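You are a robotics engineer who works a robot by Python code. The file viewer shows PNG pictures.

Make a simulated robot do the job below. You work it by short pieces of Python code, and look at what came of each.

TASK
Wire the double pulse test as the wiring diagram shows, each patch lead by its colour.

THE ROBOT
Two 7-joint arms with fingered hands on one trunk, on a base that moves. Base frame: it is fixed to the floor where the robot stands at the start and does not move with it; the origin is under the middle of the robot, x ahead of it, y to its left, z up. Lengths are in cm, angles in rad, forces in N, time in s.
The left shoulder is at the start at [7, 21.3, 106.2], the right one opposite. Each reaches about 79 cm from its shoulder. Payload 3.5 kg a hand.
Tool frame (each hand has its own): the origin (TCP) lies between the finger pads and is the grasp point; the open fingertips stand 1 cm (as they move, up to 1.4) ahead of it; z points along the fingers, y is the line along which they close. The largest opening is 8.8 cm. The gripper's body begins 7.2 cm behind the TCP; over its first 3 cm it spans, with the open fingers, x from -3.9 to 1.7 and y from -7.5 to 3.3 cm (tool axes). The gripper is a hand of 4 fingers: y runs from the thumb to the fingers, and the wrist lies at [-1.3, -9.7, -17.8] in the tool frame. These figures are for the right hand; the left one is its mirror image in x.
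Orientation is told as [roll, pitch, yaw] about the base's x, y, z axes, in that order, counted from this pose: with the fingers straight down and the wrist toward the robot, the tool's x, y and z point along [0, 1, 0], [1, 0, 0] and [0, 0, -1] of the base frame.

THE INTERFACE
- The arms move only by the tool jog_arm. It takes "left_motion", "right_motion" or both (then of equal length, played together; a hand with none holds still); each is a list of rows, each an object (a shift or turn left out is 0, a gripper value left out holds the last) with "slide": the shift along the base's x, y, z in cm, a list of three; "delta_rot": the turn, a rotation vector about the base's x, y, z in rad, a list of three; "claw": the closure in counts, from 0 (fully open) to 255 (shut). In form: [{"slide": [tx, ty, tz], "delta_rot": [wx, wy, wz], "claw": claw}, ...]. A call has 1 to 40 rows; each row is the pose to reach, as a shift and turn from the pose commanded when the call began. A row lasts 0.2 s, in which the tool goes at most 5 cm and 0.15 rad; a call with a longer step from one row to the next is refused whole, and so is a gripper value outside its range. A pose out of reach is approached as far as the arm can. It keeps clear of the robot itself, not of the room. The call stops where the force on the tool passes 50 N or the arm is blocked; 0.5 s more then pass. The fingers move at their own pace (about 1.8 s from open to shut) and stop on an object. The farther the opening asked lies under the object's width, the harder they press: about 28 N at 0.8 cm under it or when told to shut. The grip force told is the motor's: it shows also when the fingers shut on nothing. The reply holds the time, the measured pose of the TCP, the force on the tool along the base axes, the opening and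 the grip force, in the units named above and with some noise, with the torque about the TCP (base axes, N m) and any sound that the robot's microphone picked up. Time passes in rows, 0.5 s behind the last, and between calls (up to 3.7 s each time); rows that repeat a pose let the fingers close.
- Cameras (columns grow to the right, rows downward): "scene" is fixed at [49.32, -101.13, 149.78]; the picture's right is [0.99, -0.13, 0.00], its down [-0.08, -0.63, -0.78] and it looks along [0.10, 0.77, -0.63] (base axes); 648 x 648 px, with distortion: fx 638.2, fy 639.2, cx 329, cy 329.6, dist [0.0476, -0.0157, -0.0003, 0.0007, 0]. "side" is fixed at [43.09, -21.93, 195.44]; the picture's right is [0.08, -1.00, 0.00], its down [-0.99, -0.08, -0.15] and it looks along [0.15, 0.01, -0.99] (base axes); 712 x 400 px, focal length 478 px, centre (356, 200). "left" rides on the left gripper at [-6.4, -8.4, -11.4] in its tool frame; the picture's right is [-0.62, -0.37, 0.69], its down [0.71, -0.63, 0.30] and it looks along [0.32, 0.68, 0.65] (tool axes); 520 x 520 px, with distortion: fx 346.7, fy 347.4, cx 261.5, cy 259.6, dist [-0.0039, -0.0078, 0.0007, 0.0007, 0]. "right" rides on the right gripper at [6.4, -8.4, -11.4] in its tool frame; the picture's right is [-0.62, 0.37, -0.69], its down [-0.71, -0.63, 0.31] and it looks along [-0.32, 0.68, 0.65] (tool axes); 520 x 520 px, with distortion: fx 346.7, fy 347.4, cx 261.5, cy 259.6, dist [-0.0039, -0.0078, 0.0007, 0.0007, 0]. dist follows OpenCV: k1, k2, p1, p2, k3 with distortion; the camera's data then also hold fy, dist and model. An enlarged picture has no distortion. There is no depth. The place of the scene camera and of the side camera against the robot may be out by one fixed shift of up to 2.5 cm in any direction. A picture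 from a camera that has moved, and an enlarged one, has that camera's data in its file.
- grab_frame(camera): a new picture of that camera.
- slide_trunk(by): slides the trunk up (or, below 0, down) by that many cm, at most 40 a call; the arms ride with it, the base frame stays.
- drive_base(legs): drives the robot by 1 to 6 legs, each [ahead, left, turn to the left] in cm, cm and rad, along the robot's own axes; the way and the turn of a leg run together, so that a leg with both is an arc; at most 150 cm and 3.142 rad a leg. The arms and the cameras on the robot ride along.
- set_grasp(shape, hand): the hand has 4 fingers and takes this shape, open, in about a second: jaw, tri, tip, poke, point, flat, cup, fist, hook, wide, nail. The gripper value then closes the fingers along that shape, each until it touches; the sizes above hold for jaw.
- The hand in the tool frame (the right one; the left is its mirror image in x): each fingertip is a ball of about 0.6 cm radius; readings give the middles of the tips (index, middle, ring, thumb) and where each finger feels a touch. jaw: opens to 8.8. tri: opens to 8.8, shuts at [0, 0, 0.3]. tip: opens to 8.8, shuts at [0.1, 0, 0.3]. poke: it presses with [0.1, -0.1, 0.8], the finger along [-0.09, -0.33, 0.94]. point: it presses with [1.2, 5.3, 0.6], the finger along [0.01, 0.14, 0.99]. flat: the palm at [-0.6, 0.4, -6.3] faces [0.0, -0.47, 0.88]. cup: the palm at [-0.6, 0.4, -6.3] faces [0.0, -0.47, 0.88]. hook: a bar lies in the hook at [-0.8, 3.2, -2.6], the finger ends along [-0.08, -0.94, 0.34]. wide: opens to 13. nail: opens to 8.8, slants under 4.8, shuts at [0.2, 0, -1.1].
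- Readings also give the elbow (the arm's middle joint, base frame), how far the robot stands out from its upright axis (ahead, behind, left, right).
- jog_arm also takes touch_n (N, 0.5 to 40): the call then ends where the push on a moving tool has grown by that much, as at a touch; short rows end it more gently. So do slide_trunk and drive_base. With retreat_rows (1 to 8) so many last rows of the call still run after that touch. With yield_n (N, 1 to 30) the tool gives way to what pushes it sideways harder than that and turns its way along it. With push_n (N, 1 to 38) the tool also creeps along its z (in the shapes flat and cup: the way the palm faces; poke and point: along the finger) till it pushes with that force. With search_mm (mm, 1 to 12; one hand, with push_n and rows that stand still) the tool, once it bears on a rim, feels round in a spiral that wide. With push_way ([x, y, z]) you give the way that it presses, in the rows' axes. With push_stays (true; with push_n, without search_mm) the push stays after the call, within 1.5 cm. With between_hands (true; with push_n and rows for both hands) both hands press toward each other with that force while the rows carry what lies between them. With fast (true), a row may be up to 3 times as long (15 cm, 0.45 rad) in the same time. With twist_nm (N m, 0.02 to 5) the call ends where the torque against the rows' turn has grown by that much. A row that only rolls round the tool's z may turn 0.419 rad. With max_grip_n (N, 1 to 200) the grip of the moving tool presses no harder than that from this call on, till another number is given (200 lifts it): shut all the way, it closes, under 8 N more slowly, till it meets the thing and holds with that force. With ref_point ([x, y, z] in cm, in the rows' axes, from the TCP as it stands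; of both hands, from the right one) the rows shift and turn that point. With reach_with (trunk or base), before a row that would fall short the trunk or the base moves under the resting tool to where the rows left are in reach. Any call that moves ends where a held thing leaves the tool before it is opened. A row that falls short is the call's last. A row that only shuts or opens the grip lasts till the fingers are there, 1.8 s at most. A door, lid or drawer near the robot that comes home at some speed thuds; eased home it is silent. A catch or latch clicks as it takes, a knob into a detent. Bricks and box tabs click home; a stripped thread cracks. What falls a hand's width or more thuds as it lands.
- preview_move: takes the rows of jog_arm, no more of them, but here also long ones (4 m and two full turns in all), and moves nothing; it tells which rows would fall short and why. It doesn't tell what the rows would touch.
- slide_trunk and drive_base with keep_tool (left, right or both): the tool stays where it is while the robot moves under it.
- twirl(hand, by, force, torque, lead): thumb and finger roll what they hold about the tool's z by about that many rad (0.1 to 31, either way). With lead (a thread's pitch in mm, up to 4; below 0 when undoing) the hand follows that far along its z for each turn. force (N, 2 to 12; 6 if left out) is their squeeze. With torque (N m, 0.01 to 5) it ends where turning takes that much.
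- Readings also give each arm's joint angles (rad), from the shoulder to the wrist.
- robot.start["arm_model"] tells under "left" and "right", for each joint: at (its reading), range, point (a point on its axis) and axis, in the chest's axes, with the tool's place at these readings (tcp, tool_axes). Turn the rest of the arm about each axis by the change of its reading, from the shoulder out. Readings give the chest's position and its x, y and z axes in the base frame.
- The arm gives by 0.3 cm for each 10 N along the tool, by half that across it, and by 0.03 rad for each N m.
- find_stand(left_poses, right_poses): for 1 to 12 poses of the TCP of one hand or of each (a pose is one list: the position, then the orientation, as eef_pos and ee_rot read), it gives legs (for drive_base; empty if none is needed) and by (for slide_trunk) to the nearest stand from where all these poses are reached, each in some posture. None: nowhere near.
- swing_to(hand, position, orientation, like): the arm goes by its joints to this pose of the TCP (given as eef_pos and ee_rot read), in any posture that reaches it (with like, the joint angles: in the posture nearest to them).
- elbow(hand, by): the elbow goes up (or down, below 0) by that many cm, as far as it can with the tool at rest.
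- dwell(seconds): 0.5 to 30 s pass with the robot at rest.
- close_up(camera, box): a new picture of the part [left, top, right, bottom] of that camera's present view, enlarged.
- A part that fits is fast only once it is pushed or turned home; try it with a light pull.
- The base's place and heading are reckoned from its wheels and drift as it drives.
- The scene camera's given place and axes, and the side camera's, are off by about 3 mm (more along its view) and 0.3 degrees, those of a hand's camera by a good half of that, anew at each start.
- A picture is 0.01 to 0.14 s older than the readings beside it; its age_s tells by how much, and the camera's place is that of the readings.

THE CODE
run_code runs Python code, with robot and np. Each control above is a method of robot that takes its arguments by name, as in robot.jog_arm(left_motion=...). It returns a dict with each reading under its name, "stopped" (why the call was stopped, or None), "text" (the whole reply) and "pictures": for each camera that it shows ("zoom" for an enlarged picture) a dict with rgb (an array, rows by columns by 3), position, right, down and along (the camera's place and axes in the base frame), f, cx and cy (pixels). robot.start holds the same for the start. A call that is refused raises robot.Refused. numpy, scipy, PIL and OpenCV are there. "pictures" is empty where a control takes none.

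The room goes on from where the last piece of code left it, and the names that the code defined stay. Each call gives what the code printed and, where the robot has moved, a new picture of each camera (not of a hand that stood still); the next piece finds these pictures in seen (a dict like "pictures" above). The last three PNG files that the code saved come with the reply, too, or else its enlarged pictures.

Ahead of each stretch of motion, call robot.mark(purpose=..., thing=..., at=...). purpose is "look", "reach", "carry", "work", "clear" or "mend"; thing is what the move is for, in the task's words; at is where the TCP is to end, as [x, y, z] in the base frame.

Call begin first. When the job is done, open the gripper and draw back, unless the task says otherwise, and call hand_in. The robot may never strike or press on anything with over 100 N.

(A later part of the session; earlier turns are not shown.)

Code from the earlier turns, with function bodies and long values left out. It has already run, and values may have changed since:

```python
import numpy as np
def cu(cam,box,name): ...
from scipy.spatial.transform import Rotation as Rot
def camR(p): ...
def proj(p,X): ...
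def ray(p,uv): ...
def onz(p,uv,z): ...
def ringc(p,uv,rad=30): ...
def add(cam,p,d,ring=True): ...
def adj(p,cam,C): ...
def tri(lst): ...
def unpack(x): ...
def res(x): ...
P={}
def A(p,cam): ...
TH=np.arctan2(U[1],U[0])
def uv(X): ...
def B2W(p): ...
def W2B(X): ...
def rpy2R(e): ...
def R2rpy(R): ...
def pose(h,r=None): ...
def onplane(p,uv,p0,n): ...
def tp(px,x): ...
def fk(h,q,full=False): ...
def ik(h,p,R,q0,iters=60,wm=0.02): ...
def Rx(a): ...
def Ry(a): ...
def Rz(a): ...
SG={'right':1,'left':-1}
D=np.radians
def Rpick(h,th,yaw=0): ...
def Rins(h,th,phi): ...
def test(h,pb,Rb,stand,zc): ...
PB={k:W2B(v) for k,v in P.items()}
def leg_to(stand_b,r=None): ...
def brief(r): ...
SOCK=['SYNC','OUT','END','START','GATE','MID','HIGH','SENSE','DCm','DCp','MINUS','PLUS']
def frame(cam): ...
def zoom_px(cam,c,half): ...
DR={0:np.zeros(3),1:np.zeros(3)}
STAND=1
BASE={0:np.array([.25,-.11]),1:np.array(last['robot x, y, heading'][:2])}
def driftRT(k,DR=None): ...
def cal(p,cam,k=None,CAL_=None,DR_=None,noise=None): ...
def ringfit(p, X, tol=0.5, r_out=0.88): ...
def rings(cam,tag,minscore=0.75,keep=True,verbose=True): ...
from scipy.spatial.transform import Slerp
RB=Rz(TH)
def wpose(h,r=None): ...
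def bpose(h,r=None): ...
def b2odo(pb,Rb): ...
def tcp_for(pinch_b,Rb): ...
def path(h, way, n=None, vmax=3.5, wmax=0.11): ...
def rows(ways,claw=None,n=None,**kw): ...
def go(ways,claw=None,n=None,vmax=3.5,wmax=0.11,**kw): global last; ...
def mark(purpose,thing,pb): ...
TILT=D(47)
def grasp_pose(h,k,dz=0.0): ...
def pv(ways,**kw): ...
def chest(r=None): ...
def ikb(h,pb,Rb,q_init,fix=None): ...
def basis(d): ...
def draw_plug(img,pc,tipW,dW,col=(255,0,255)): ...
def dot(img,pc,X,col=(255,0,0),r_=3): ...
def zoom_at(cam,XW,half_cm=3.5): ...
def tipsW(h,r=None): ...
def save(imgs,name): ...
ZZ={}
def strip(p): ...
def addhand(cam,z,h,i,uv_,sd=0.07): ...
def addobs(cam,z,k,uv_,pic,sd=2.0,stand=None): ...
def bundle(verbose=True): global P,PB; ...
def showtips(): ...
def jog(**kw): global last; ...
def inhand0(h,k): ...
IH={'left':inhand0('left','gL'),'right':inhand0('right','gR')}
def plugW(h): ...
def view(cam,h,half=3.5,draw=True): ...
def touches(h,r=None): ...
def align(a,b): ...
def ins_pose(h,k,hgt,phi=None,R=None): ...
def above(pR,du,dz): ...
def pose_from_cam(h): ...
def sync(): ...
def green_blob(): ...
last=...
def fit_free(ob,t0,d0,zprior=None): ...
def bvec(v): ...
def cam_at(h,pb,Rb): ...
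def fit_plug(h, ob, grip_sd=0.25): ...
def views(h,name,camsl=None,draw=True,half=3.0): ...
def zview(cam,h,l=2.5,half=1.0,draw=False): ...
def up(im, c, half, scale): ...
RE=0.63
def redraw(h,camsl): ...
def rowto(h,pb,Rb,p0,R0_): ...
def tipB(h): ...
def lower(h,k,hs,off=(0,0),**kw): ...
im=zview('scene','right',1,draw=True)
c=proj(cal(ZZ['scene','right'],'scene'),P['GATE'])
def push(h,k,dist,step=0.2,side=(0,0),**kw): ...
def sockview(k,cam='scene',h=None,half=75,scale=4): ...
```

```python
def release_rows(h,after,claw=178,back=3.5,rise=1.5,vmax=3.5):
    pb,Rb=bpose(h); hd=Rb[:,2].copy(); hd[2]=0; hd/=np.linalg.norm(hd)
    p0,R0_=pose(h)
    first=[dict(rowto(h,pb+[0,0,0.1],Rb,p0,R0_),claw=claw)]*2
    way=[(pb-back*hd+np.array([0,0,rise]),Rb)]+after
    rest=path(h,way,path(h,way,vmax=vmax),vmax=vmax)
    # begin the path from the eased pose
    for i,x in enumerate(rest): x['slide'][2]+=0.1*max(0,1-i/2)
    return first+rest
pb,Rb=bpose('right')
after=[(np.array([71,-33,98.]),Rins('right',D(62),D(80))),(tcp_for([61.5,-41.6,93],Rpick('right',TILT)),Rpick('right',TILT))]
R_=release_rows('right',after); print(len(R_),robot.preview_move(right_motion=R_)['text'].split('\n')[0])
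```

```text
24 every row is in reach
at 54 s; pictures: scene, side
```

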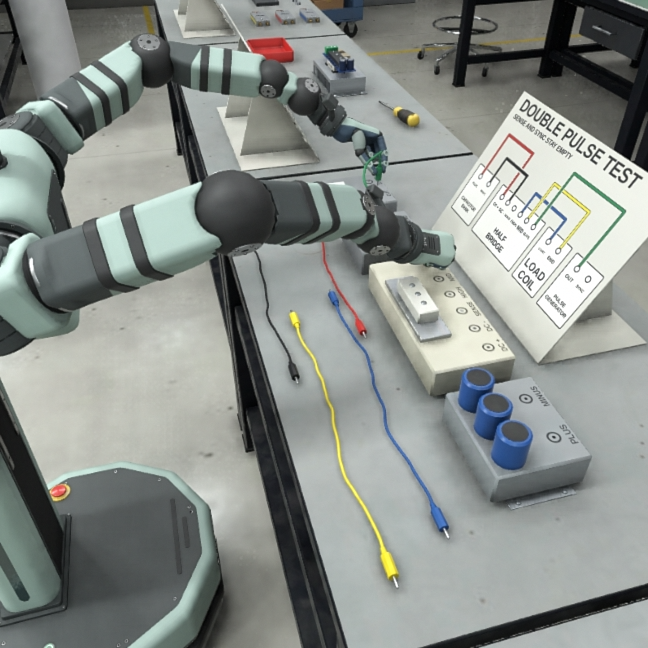

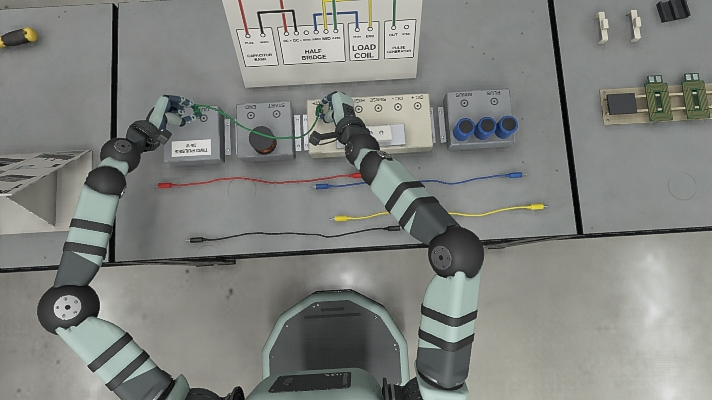

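```python
HS=[(0,1.25,.25,.62),(0,-1.25,.25,.62),(.1,1.8,-1.4,.68),(.5,2.5,-3.4,.72),(.9,2.45,-5.2,.7),(1.3,2.4,-7,.9),(0,-2,-1.5,.72),(.5,-2.8,-4.2,.9),(.9,-2.9,-6,1.2),(1,-2.8,-7.5,1.4),
    (-1.1,2.5,-3.1,.72),(-1.0,.2,-3.2,.7),(-2.7,1.9,-3.3,.72),(-2.5,-.3,-3.4,.7),(-2.65,2.1,-5.2,.7),(-2.5,2.3,-7.1,.9),(-.4,2.6,-7.1,.9),(-2.2,0,-8.3,1.3),(-2.2,-2.5,-9.6,1.6),(1,0,-8.5,1.5),
    (-1.3,-5.8,-12.5,3.7),(-1.3,-9.7,-17.8,4.0),(6.8,-9.2,-12.2,2.0),(3.8,-8,-12.5,1.0)]
HS=np.array(HS); PLUGGED=[]
def box_d(X,lo,hi):
    q=np.maximum(np.array(lo)-X,X-np.array(hi)); return np.linalg.norm(np.maximum(q,0),axis=-1)+np.minimum(q.max(-1),0)
def cyl_d(X,c,r_,z1):
    a=np.hypot(X[:,0]-c[0],X[:,1]-c[1])-r_; b=X[:,2]-z1; return np.hypot(np.maximum(a,0),np.maximum(b,0))+np.minimum(np.maximum(a,b),0)
def clearance(h,pb,Rb,skip=0,ignore=()):
    S=HS[skip:]; X=pb+(S[:,:3]*[SG[h],1,1])@Rb.T; r_=S[:,3]
    o={'table':X[:,2]-84.0+np.maximum(0,43-X[:,0])*3,'gen':box_d(X,[66.8,.7,80],[80,13.6,89]),'coilbox':box_d(X,[66.8,-16.2,80],[80,-3.4,89]),'bridge':box_d(X,[66.8,-48.6,80],[80,-19.8,89]),'capbox':box_d(X,[66.8,-67.6,80],[80,-52.7,89]),
       'module':box_d(X,[68.3,-38.9,80],[71.8,-29.5,91.8]),'plate':box_d(X,[67.6,-42.3,80],[72.7,-26.2,89.6]),'coil':cyl_d(X,(70.1,-9.8),2.75,93.3),
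       'caps':np.min([cyl_d(X,(69.9,v),2.0,93.5) for v in (-55.5,-60.3,-65.1)],0),'sign':np.hypot(np.maximum(-(X[:,0]-85.7)*.866+(X[:,2]-84.2)*.5,0),np.maximum(np.abs(X[:,1]+25.6)-21.1,0))}
    for k in PLUGGED:
        if k not in ignore: o[k]=cyl_d(X,PB[k],.65,92.7)
    k=min(o,key=lambda k:(o[k]-r_).min()); return round(float((o[k]-r_).min()),2),k,int((o[k]-r_).argmin())+skip
def rows_clear(h,R_,**kw):
    p0,R0_=pose(h); Rd,td=driftRT(STAND); out=[]
    for x in R_:
        p=p0+np.array(x.get('slide',[0,0,0])); R=Rot.from_rotvec(x.get('delta_rot',[0,0,0])).as_matrix()@R0_
        out.append(clearance(h,RB.T@(Rd@p+td),RB.T@Rd@R,**kw))
    return out
def unload(h,R_):
    f=np.array(last[h+'_wrist_force'])[2]
    if f>2:
        for x in R_: x['slide']=[x['slide'][0],x['slide'][1],x['slide'][2]+0.027*f]
    return R_
R_=unload('right',[dict(x,slide=list(x['slide'])) for x in release_rows('right',after)])
cl=rows_clear('right',R_); print(cl)
if min(c[0] for c in cl)>0.5:
    mark('clear','green patch lead',after[-1][0]); jog(right_motion=R_); PLUGGED.append('GATE')
    save(sockview('GATE'),'z1.png'); views('left','z2.png',('left','scene')); save([view('side','left')],'z3.png')
```

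```text
[(1.05, 'bridge', 1), (1.05, 'bridge', 1), (1.15, 'bridge', 1), (1.44, 'bridge', 1), (1.99, 'bridge', 1), (2.42, 'module', 13), (2.53, 'module', 1), (4.73, 'module', 1), (5.65, 'module', 1), (5.64, 'module', 1), (5.62, 'module', 0), (5.57, 'module', 0), (5.48, 'module', 0), (5.45, 'module', 0), (5.48, 'module', 0), (5.59, 'module', 0), (5.73, 'module', 0), (5.84, 'module', 0), (5.89, 'module', 0), (5.79, 'module', 2), (5.5, 'module', 2), (5.22, 'module', 3), (4.97, 'module', 3), (4.89, 'module', 3)]
t 59.5 stopped None base [9.56, -18.98, 0.143] chest z 106.24
  left B [76.71  4.23 94.33] rot [-0.776, 0.028, 0.396] F [0.3, 0.6, 0.0] w 1.13 g 14.4 q [ 1.97  0.74  0.91  1.18  0.32 -0.32 -0.25]
  right B [ 61.   -41.6   92.76] rot [-0.826, 0.006, 0.132] F [-0.1, -0.1, -0.1] w 2.66 g 0.1 q [ 2.43 -0.22  0.43  1.8   1.03 -0.03 -0.2 ]
  > left_touch: [[-0.13, 0.67, 0.23], -, -, [-0.21, -0.49, 0.26]]
  > right joints allow a turn about the tool's z of: [0.175, -2.793]
at 60 s; pictures: scene, right, side, z1.png, z2.png, z3.png
```

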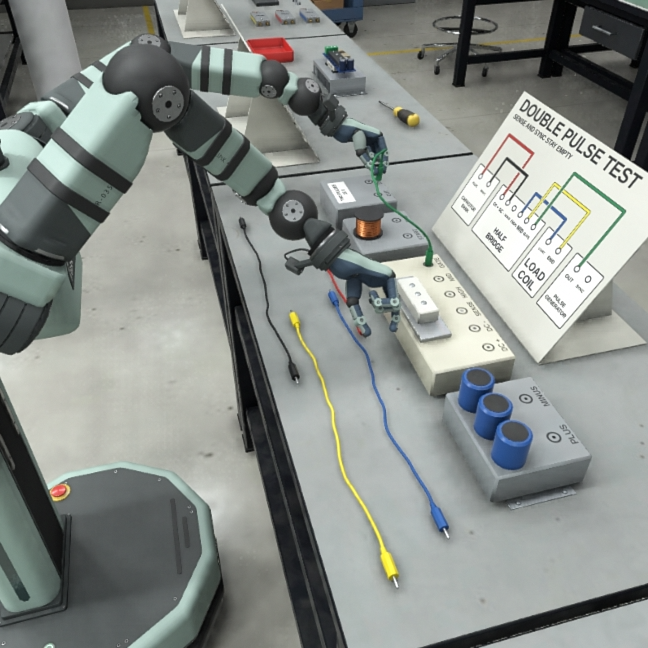

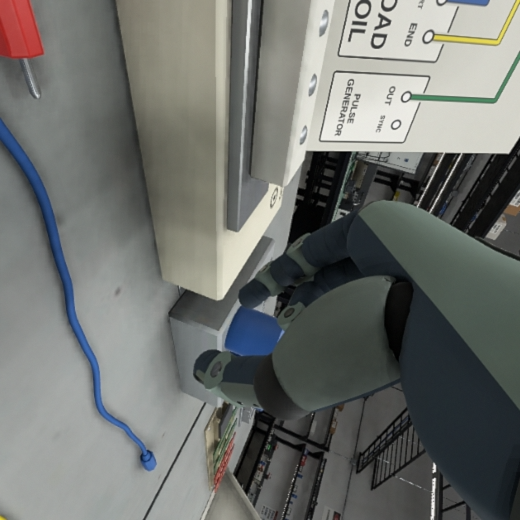

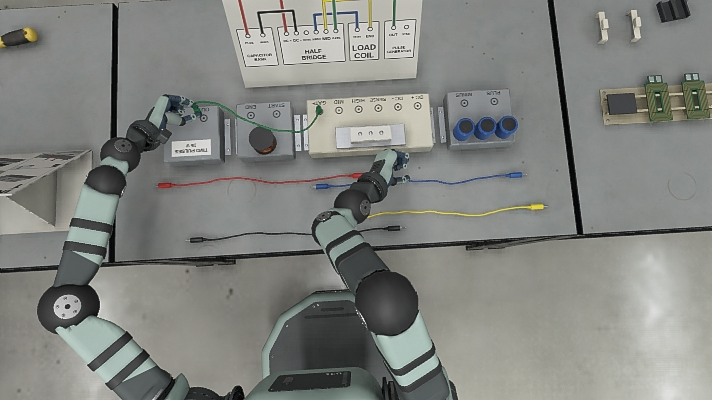

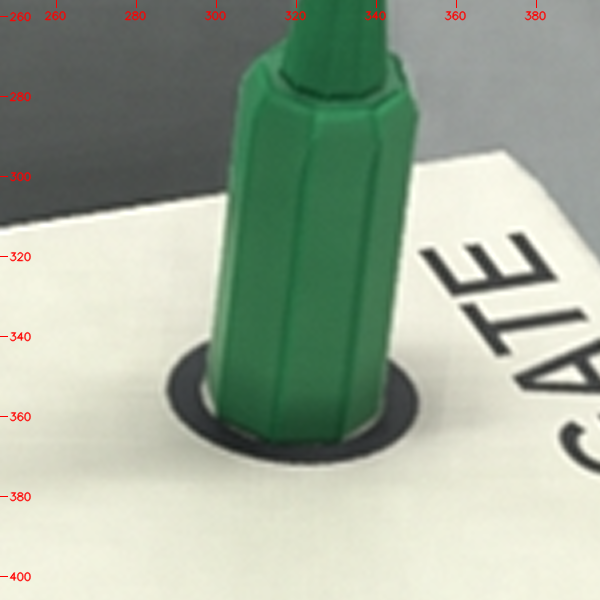

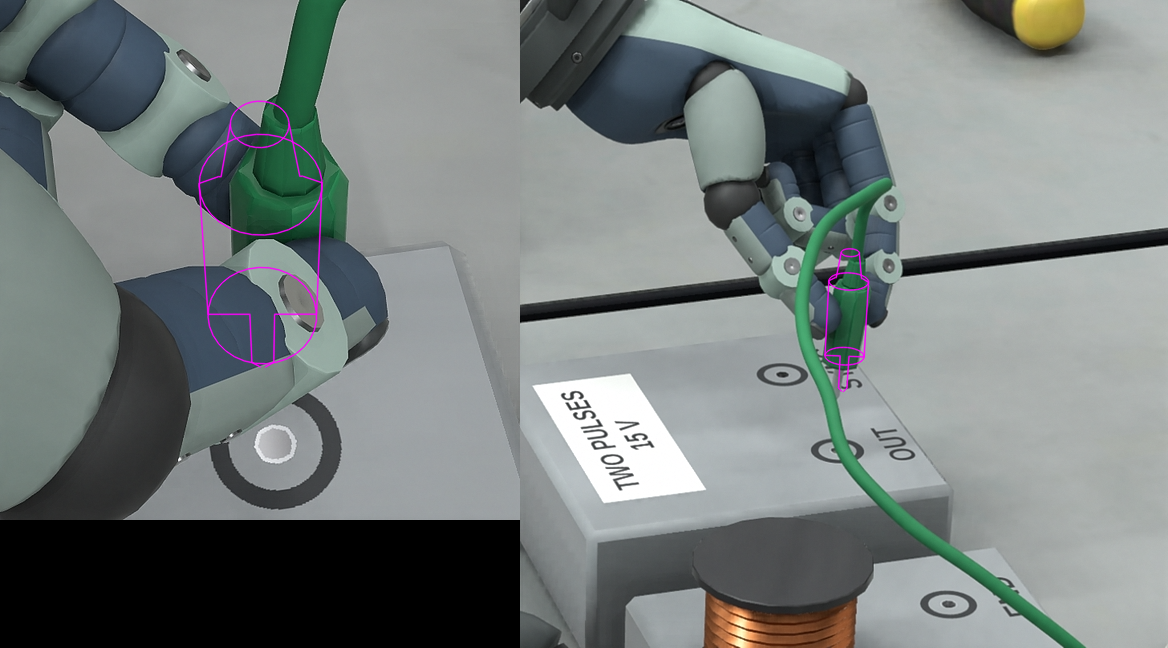

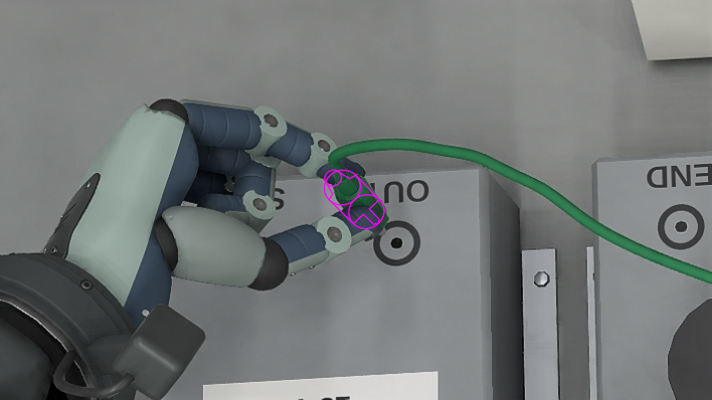

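```python
def shots(h,other=None):
    t,d=plugW(h)
    save([zview(h,h,3.8,1.2)],'z1.png')
    im=zview('scene',h,2.5); c=proj(cal(ZZ['scene',h],'scene'),t-2.3*d); save([up(im,c,90,4)],'z2.png')
    im=zview('side',h,4); c=proj(cal(ZZ['side',h],'side'),t-3*d); save([up(im,c,50,6)],'z3.png')
shots('left'); print(last['left_fingertips'])
```

```text
[[-0.14, 1.0, 0.14], [0.75, -0.15, -4.89], [2.04, -0.31, -5.52], [-0.21, -0.93, 0.2]]
at 60 s; pictures: z1.png, z2.png, z3.png
```

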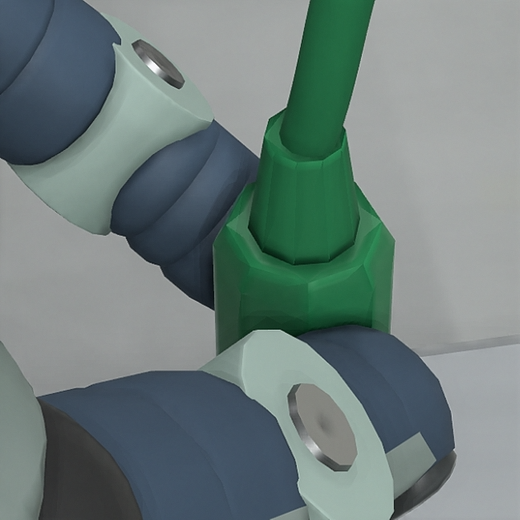

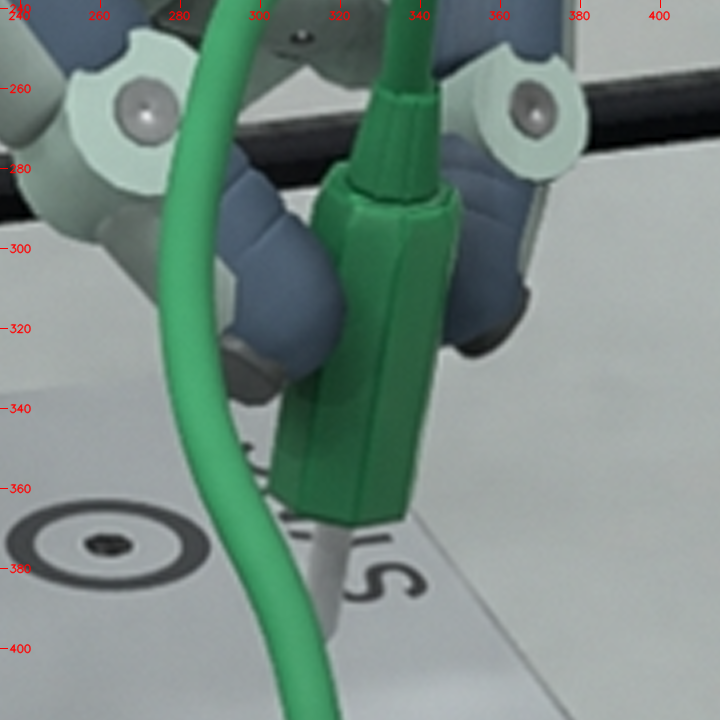

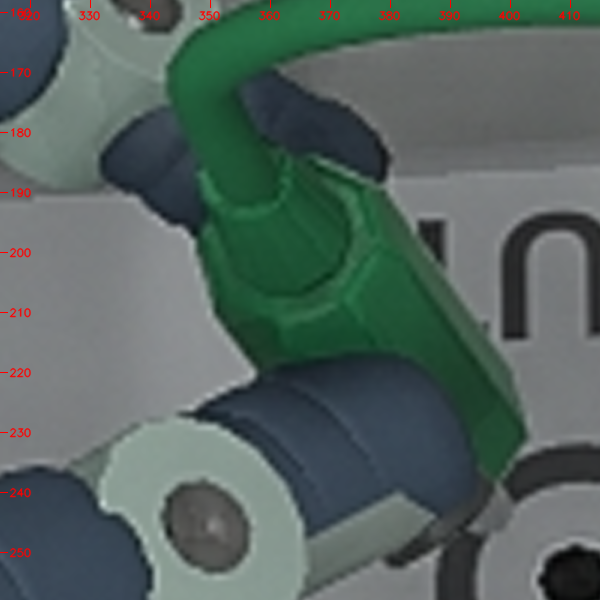

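```python
sc_,rc_,sd_=ZZ['scene','left'],ZZ['left','left'],ZZ['side','left']
fit_plug('left',[('scene',sc_,0.15,(315,394),1.5),('scene',sc_,('e',0),(318.2,371),0.7),('scene',sc_,1.3,(320,361),1.5),('scene',sc_,5.0,(338,259),1.2),
 ('left',rc_,5.0,(306,131),8),('left',rc_,('e',RE),(214,245),8),('left',rc_,('e',RE),(217,340),8),('left',rc_,('e',RE),(394,243),8),('left',rc_,('e',RE),(390,333),8),
 ('side',sd_,5.0,(356,186),1),('side',sd_,0.15,(396.5,243.5),1),('side',sd_,('e',RE),(380,190),1),('side',sd_,('e',RE),(400,223),1),('side',sd_,('e',RE),(351,210),1),('side',sd_,('e',RE),(357,220),1)])
print('OUT',np.round(PB['OUT'],2))
save(redraw('left',('left','scene','side')),'z1.png')
```

```text
left tip [ 2.09 -0.32  2.46] d [ 0.734 -0.072  0.675] l 3.23 sd [0.04 0.03 0.02 0.01 0.01] res [-1.  -1.   1.  -0.6  0.2 -0.7 -0.2 -1.2  1.1 -0.8 -0.9  1.   1.1  0.7
  0.1 -0.4 -0.9 -0.4 -2.2  0.9  1.7 -0.8 -0.8  0.7  0.4  0.1  0.4]
   tipB [76.63  4.12 91.12] dB [-0.11   0.024 -0.994]
OUT [76.93  4.28 89.  ]
at 60 s; pictures: z1.png
```

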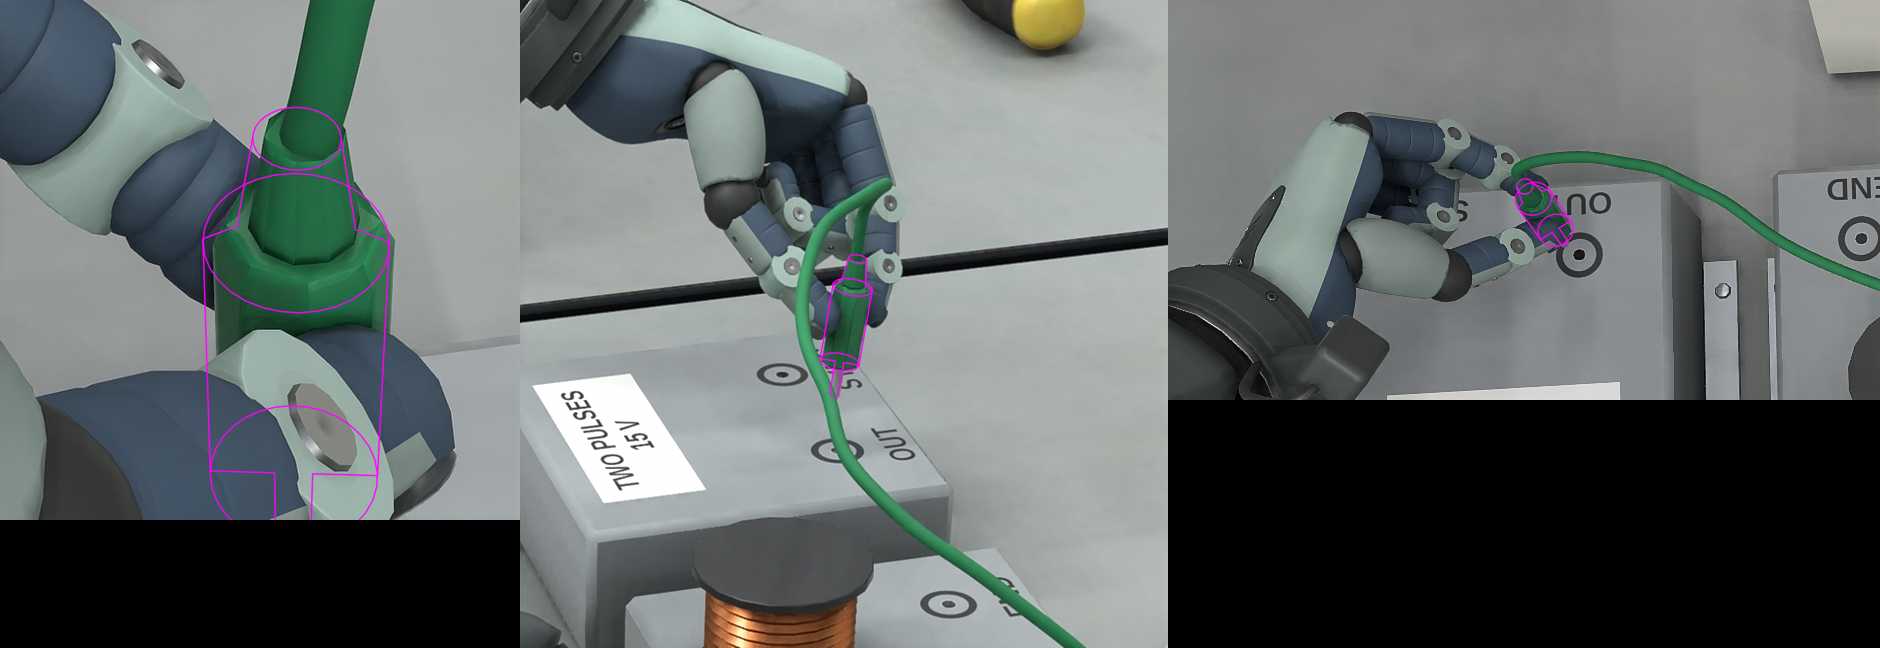

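```python
print(clearance('left',*ins_pose('left','OUT',-1.45)))
mark('work','green patch lead',ins_pose('left','OUT',-1.3)[0])
lower('left','OUT',[0.5,0.3,0.1,-0.1,-0.3,-0.5],touch_n=3)
save(sockview('OUT',h='left'),'z1.png'); save(sockview('OUT','side',h='left',half=50,scale=6),'z2.png'); save([zview('left','left',3,2.5,True)],'z3.png')
```

```text
(0.88, 'gen', 1)
t 62.2 stopped stopped in row 7 (left hand): the force on the tool changed by as much as was asked; the commanded pose now lies on the row's line, as far along as the tool got base [9.56, -18.98, 0.143] chest z 106.24
  left B [76.56  4.44 91.9 ] rot [-0.829, -0.07, 0.396] F [-0.8, 0.1, 0.4] w 1.13 g 15.6 q [ 1.89  0.81  0.93  1.26  0.15 -0.21 -0.3 ]
  right B [ 60.99 -41.58  92.75] rot [-0.826, 0.006, 0.132] F [-0.2, 0.4, 0.2] w 2.66 g 0.1 q [ 2.43 -0.22  0.43  1.8   1.03 -0.03 -0.2 ]
  > left_touch: [[-0.07, 0.67, 0.13], -, -, [-0.14, -0.5, 0.19]]
  > left joints allow a turn about the tool's z of: [1.047, -1.222]
  > stopped in row 7 (left hand): the force on the tool changed by as much as was asked; the commanded pose now lies on the row's line, as far along as the tool got
tip - socket [-0.11 -0.03 -0.31] d [-0.002 -0.002 -1.   ] [-0.14, 1.0, 0.14] [-0.13, -0.91, 0.15]
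at 62 s; pictures: scene, left, side, z1.png, z2.png, z3.png
```

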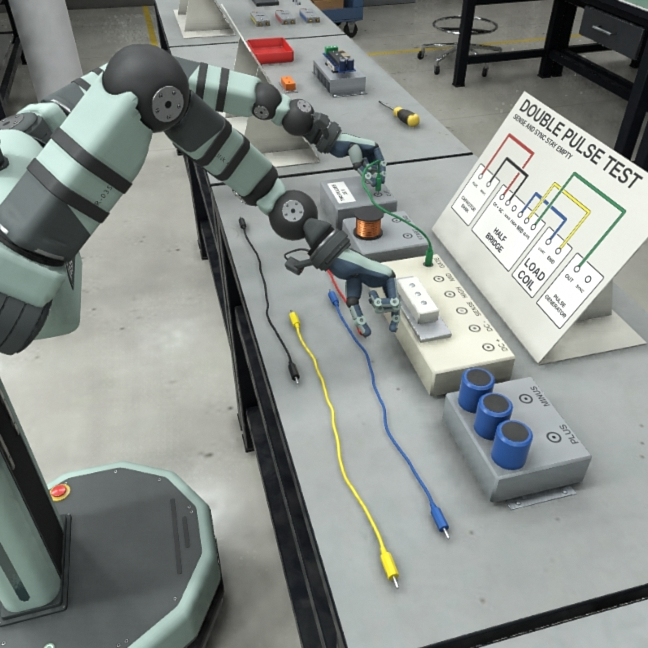

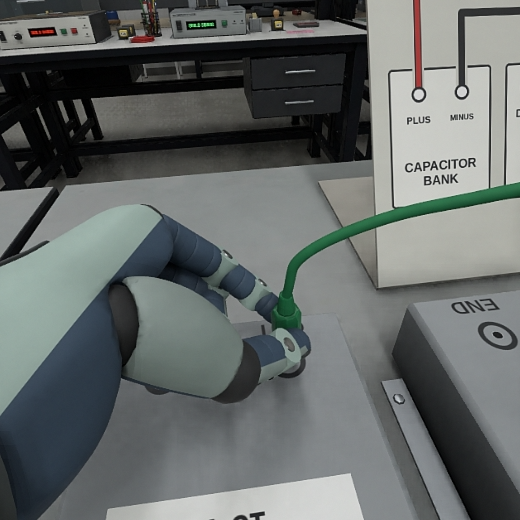

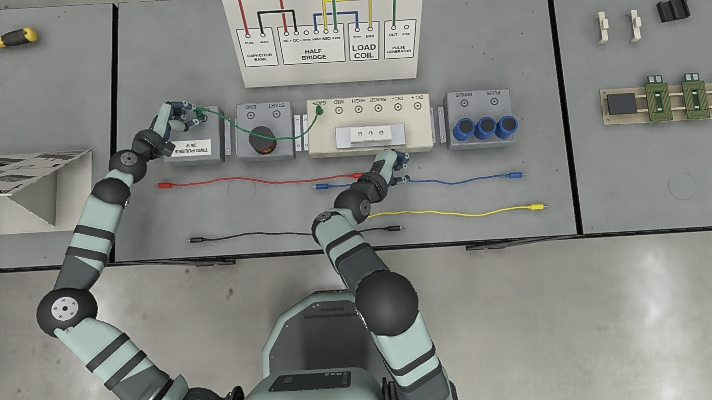

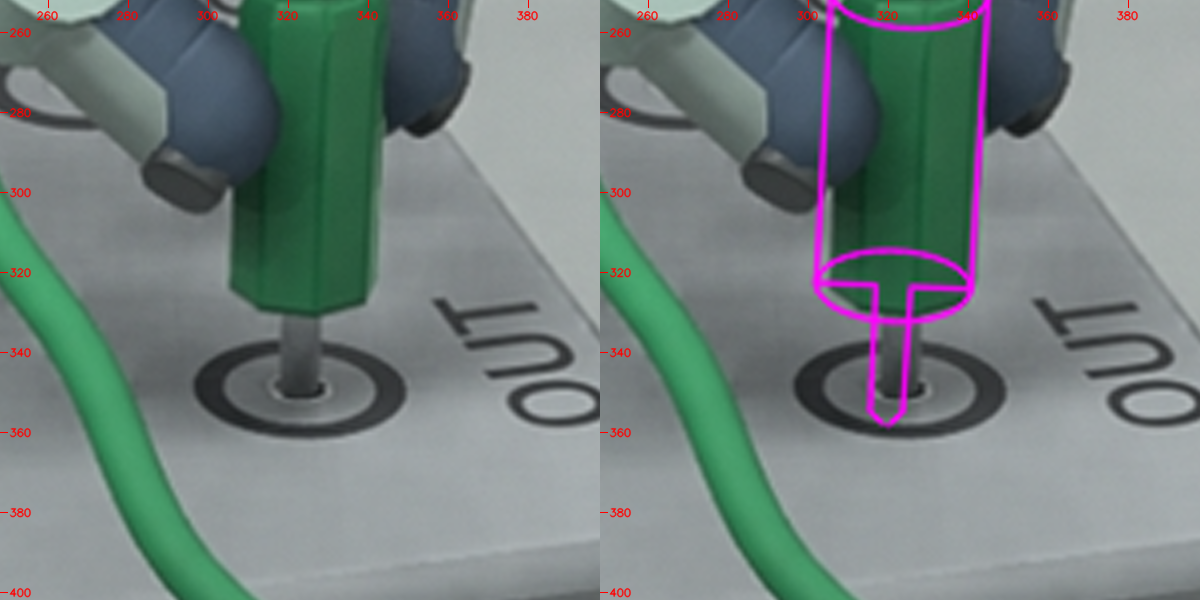

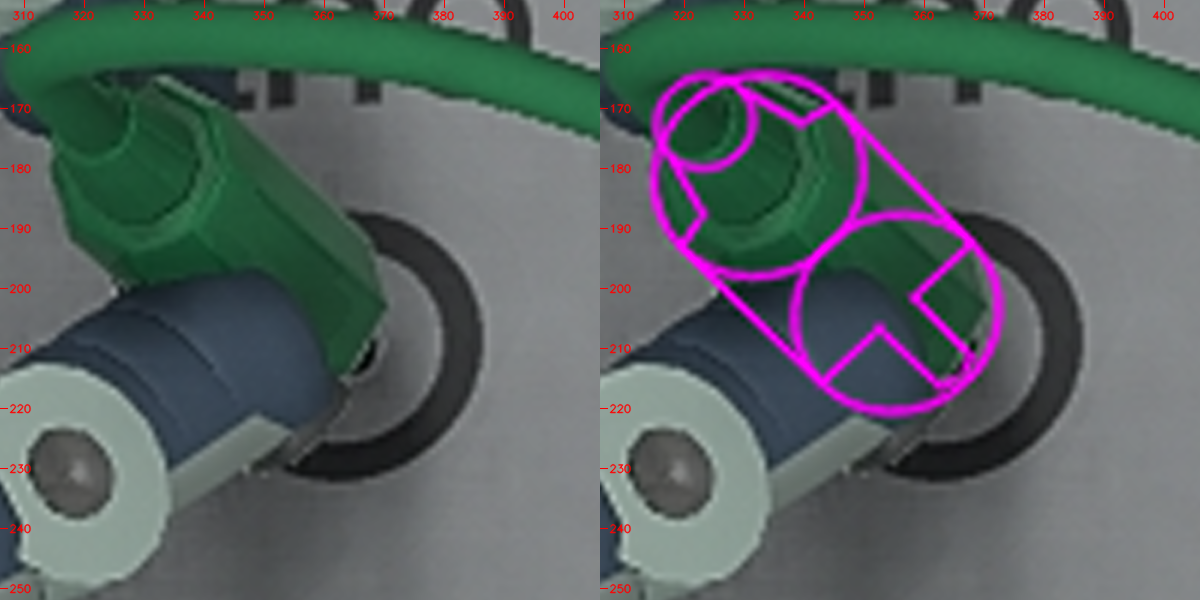

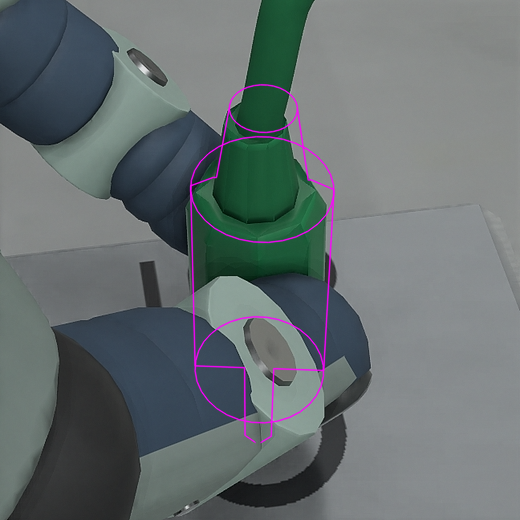

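```python
push('left','OUT',1.55,step=0.2,side=(0.03,0),touch_n=15)
save(sockview('OUT',h='left'),'z1.png'); save([zview('left','left',3,2.5,True)],'z2.png')
```

```text
t 64.1 stopped None base [9.56, -18.98, 0.143] chest z 106.33
  left B [76.55  4.51 91.07] rot [-0.837, -0.08, 0.399] F [0.2, 0.3, 11.4] w 1.21 g 14.6 q [ 1.86  0.81  0.93  1.24  0.12 -0.2  -0.3 ]
  right B [ 61.14 -41.62  92.78] rot [-0.826, 0.003, 0.133] F [0.0, 0.4, -0.2] w 2.66 g 0.2 q [ 2.42 -0.22  0.42  1.8   1.02 -0.03 -0.2 ]
  > left_touch: [[-0.06, 0.71, 0.21], -, -, [-0.22, -0.53, 0.2]]
  > left joints allow a turn about the tool's z of: [1.047, -1.222]
tip - socket [-0.09  0.02 -1.14] d [ 0.01  -0.007 -1.   ] [-0.15, 0.87, 0.2] [-0.18, -0.89, 0.27] torque [-0.02, 0.0, -0.05]
at 64 s; pictures: scene, left, side, z1.png, z2.png
```

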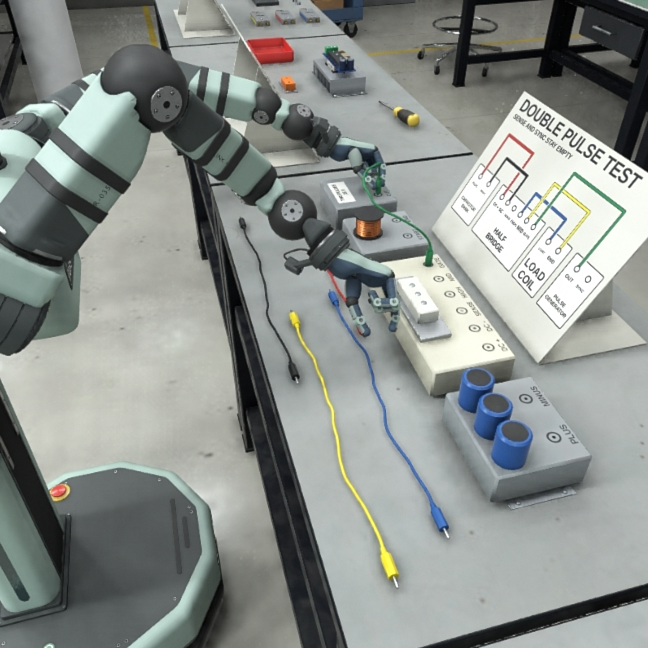

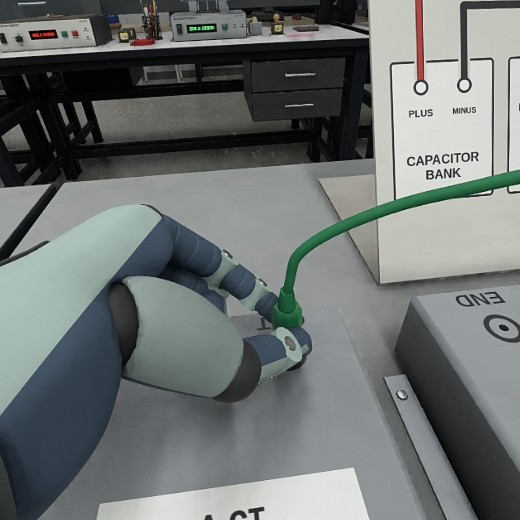

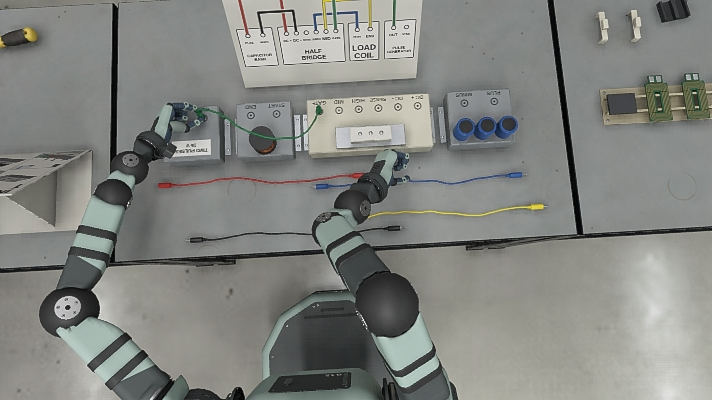

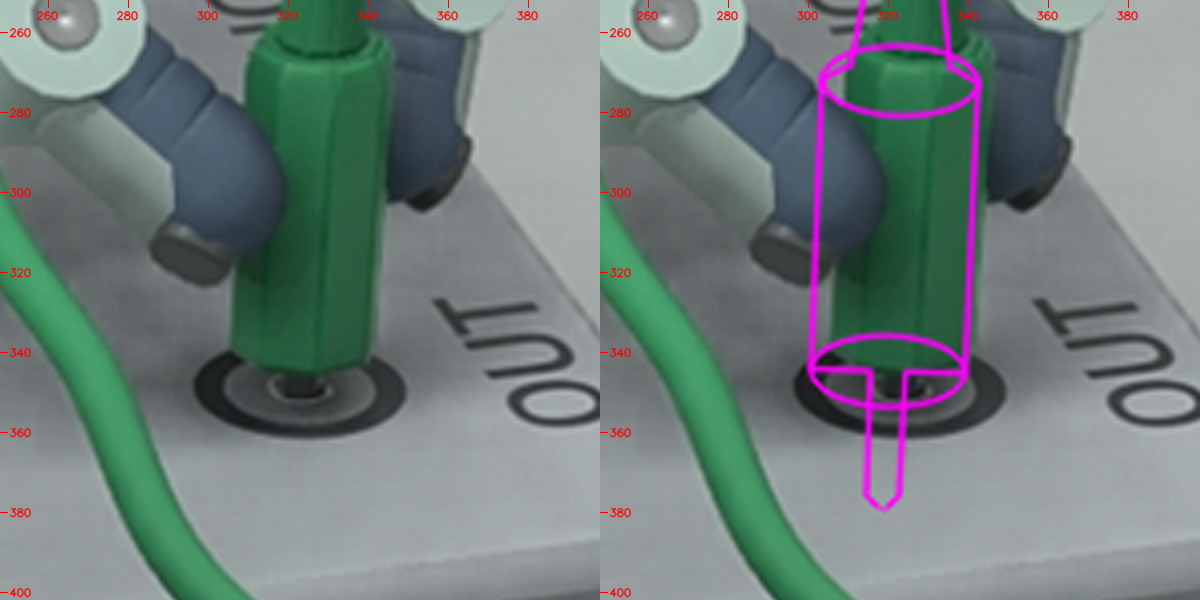

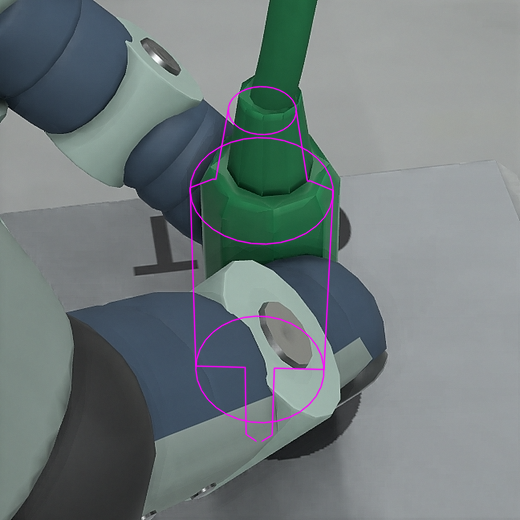

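```python
push('left','OUT',0.65,step=0.16,touch_n=9,max_grip_n=18)
save(sockview('OUT',h='left'),'z1.png')
```

```text
t 65.4 stopped None base [9.56, -18.98, 0.143] chest z 106.33
  left B [76.53  4.43 90.69] rot [-0.839, -0.083, 0.396] F [-2.6, 0.6, 13.1] w 1.2 g 17.9 q [ 1.84  0.81  0.92  1.24  0.1  -0.2  -0.3 ]
  right B [ 61.12 -41.62  92.81] rot [-0.826, 0.003, 0.133] F [-0.2, 0.5, -1.2] w 2.66 g 0.0 q [ 2.42 -0.22  0.42  1.8   1.02 -0.03 -0.21]
  > left_touch: [[-0.26, 0.67, 0.22], -, -, [-0.19, -0.47, 0.26]]
  > left joints allow a turn about the tool's z of: [1.047, -1.222]
  > heard: snap
tip - socket [-0.1  -0.07 -1.52] d [ 0.013 -0.009 -1.   ] [-0.19, 0.87, 0.22] [-0.21, -0.91, 0.12] torque [-0.03, 0.0, -0.03]
at 66 s; pictures: scene, left, side, z1.png
```

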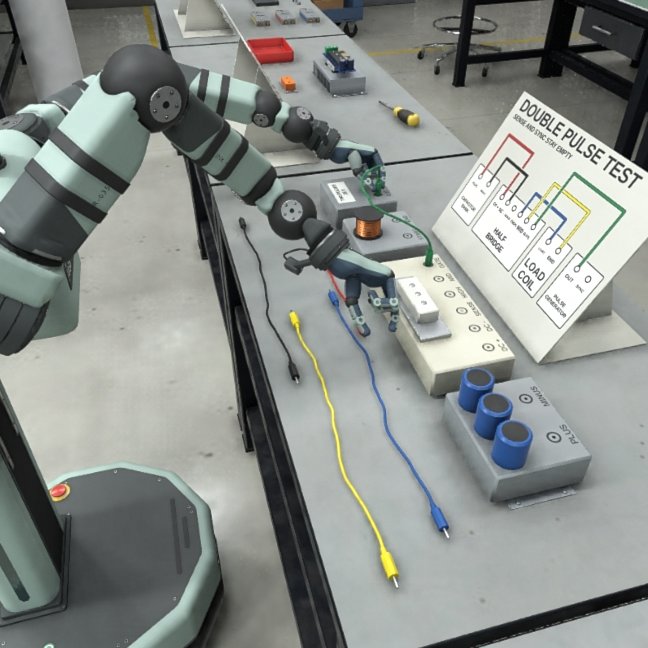

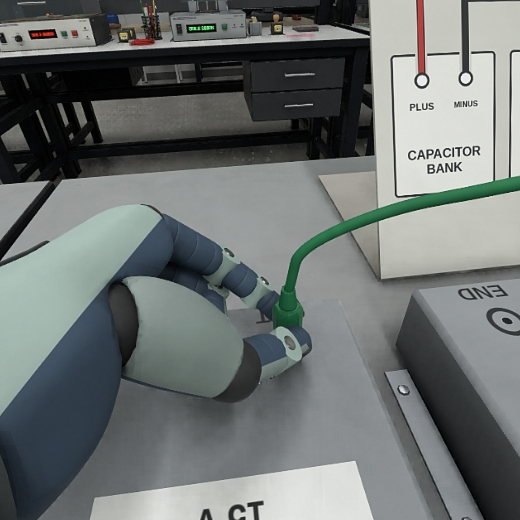

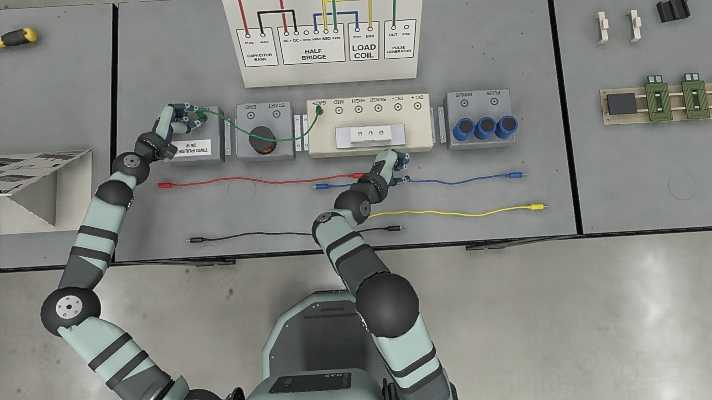

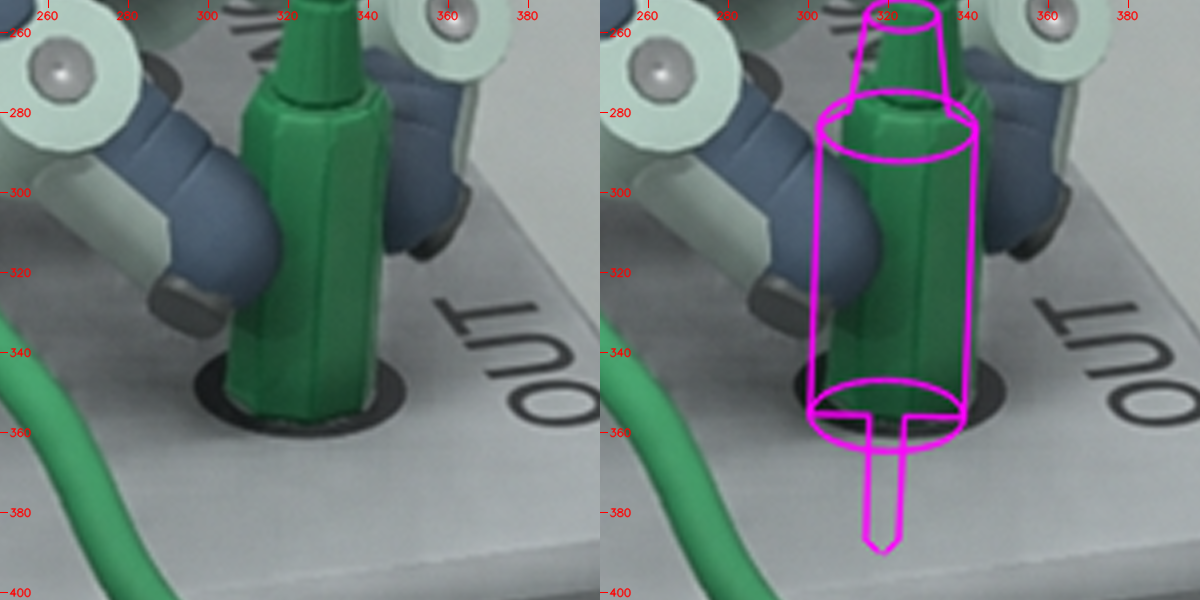

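```python
def biased(R_,dz): return [dict(x,slide=[x['slide'][0],x['slide'][1],x['slide'][2]+dz]) for x in R_]
after=[(np.array([70,9,98.]),Rins('left',D(65),D(80))),(tcp_for([61.8,4.1,93],Rpick('left',TILT)),Rpick('left',TILT))]
R_=release_rows('left',after); cl=rows_clear('left',R_); R_=biased(R_,0.9)
txt=robot.preview_move(left_motion=R_)['text'].split('\n')[0]; print(len(R_),txt,cl)
if min(c[0] for c in cl)>0.5 and 'short' not in txt:
    mark('clear','green patch lead',after[-1][0]); jog(left_motion=R_); PLUGGED.append('OUT')
    save([zoom_at('scene',P['START']+[0,0,2],12)['rgb']],'z1.png')
```

```text
25 every row is in reach [(0.9, 'gen', 1), (0.9, 'gen', 1), (1.01, 'gen', 1), (1.3, 'gen', 1), (1.81, 'gen', 1), (2.66, 'gen', 1), (4.05, 'gen', 1), (5.89, 'gen', 1), (7.49, 'gen', 1), (8.15, 'gen', 0), (8.14, 'gen', 0), (8.1, 'gen', 0), (8.04, 'gen', 0), (7.94, 'gen', 0), (7.77, 'gen', 0), (7.56, 'gen', 0), (7.33, 'gen', 0), (7.05, 'gen', 0), (6.69, 'gen', 0), (6.25, 'gen', 0), (5.82, 'gen', 0), (5.43, 'gen', 0), (5.12, 'gen', 0), (4.93, 'gen', 0), (4.86, 'gen', 0)]
t 71.3 stopped None base [9.56, -18.98, 0.143] chest z 106.41
  left B [61.68  3.74 93.06] rot [0.832, -0.01, 0.153] F [-1.4, -1.0, -0.4] w 2.66 g 0.1 q [ 2.34 -0.03  0.57  1.78  1.23  0.11 -0.3 ]
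  right B [ 61.13 -41.63  92.58] rot [-0.826, 0.003, 0.133] F [0.0, -0.6, -0.4] w 2.66 g 0.1 q [ 2.42 -0.22  0.43  1.8   1.03 -0.03 -0.2 ]
  > left joints allow a turn about the tool's z of: [2.793, -0.524]
at 71 s; pictures: scene, left, side, z1.png
```

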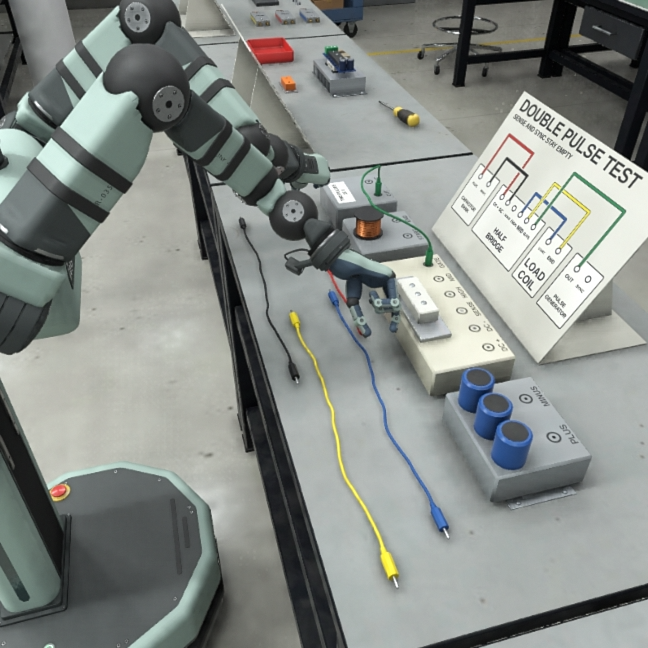

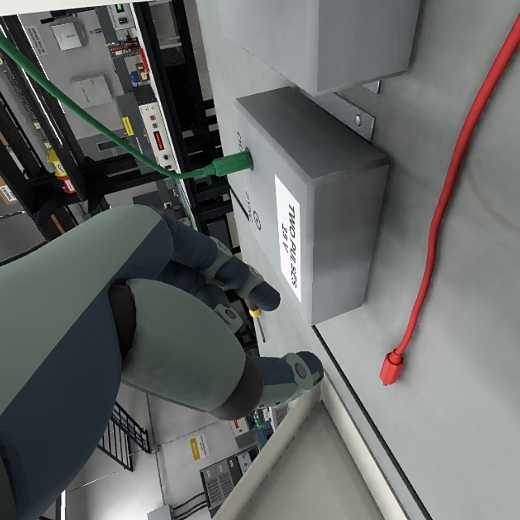

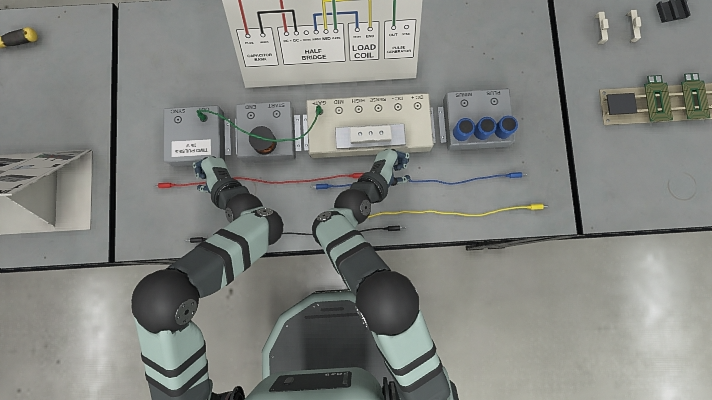

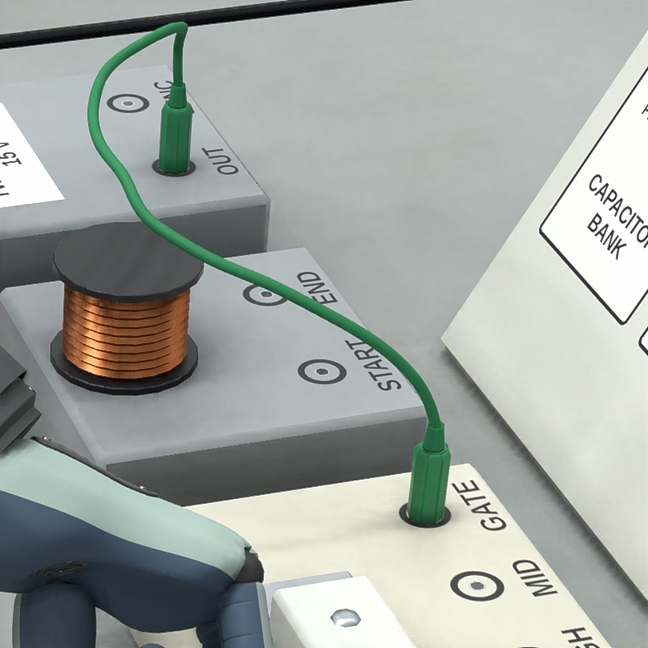

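```python
def stand_b():
    x,y,h=last['robot x, y, heading']; Rd,td=driftRT(STAND); return W2B(Rd@np.array([x,y,0])+td)[:2],h+DR[STAND][2]-TH
def drive(su,sv,**kw):
    global last,STAND
    (u,v),dh=stand_b(); d=Rz(-dh)[:2,:2]@np.array([su-u,sv-v]); lg=[float(d[0]),float(d[1]),float(-dh) if abs(dh)>0.01 else 0.0]; print('leg',np.round(lg,3))
    Rd,td=driftRT(STAND); ang=DR[STAND][2]
    last=robot.drive_base(legs=[lg],**kw); b=np.array(last['robot x, y, heading'][:2]); STAND+=1; BASE[STAND]=b
    DR[STAND]=np.r_[(Rd@np.r_[b,0]+td)[:2]-b,ang]; brief(last); print('stand',stand_b())
print(stand_b())
# the red plugs, as they lie now
ZP=np.mean([P[k][2] for k in P if k not in SOCK]); print(ZP)
zl=zoom_px('side',(168,185),59); zr=zoom_px('side',(355,177),59); ZZ['rl']=zl; ZZ['rr']=zr
mark('reach','red patch lead',[62,-30.8,85])
drive(7,-9)
tl=B2W([62.4,15.5,ZP]); tr=B2W([62,-31.2,ZP])
ZZ['left']=zoom_at('left',tl,2.5); ZZ['right']=zoom_at('right',tr,2.5); save([ZZ['left']['rgb'],ZZ['right']['rgb']],'z1.png')
save([up(zl['rgb'],proj(cal(zl,'side'),tl),80,4),up(zr['rgb'],proj(cal(zr,'side'),tr),80,4)],'z2.png')
ZZ['c']=zoom_at('scene',tr+[0,0,4],4); save([ZZ['c']['rgb']],'z3.png')
```

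```text
(array([  7.06078222, -19.99035436]), np.float64(0.0025139147534516126))
84.59763878759061
leg [-0.033 10.99   0.   ]
t 73.0 stopped None base [7.77, -7.82, 0.14] chest z 106.45
  left B [61.65 14.85 92.8 ] rot [0.831, -0.005, 0.154] F [-0.3, 0.5, -0.4] w 2.66 g 0.1 q [ 2.34 -0.03  0.57  1.78  1.23  0.11 -0.31]
  right B [ 61.21 -30.58  92.66] rot [-0.825, 0.005, 0.131] F [0.1, 0.3, -0.1] w 2.66 g 0.0 q [ 2.42 -0.22  0.43  1.8   1.03 -0.03 -0.2 ]
stand (array([ 6.85109021, -8.6896796 ]), np.float64(-0.00048608524654836227))
at 73 s; pictures: scene, right, left, side, z1.png, z2.png, z3.png
```

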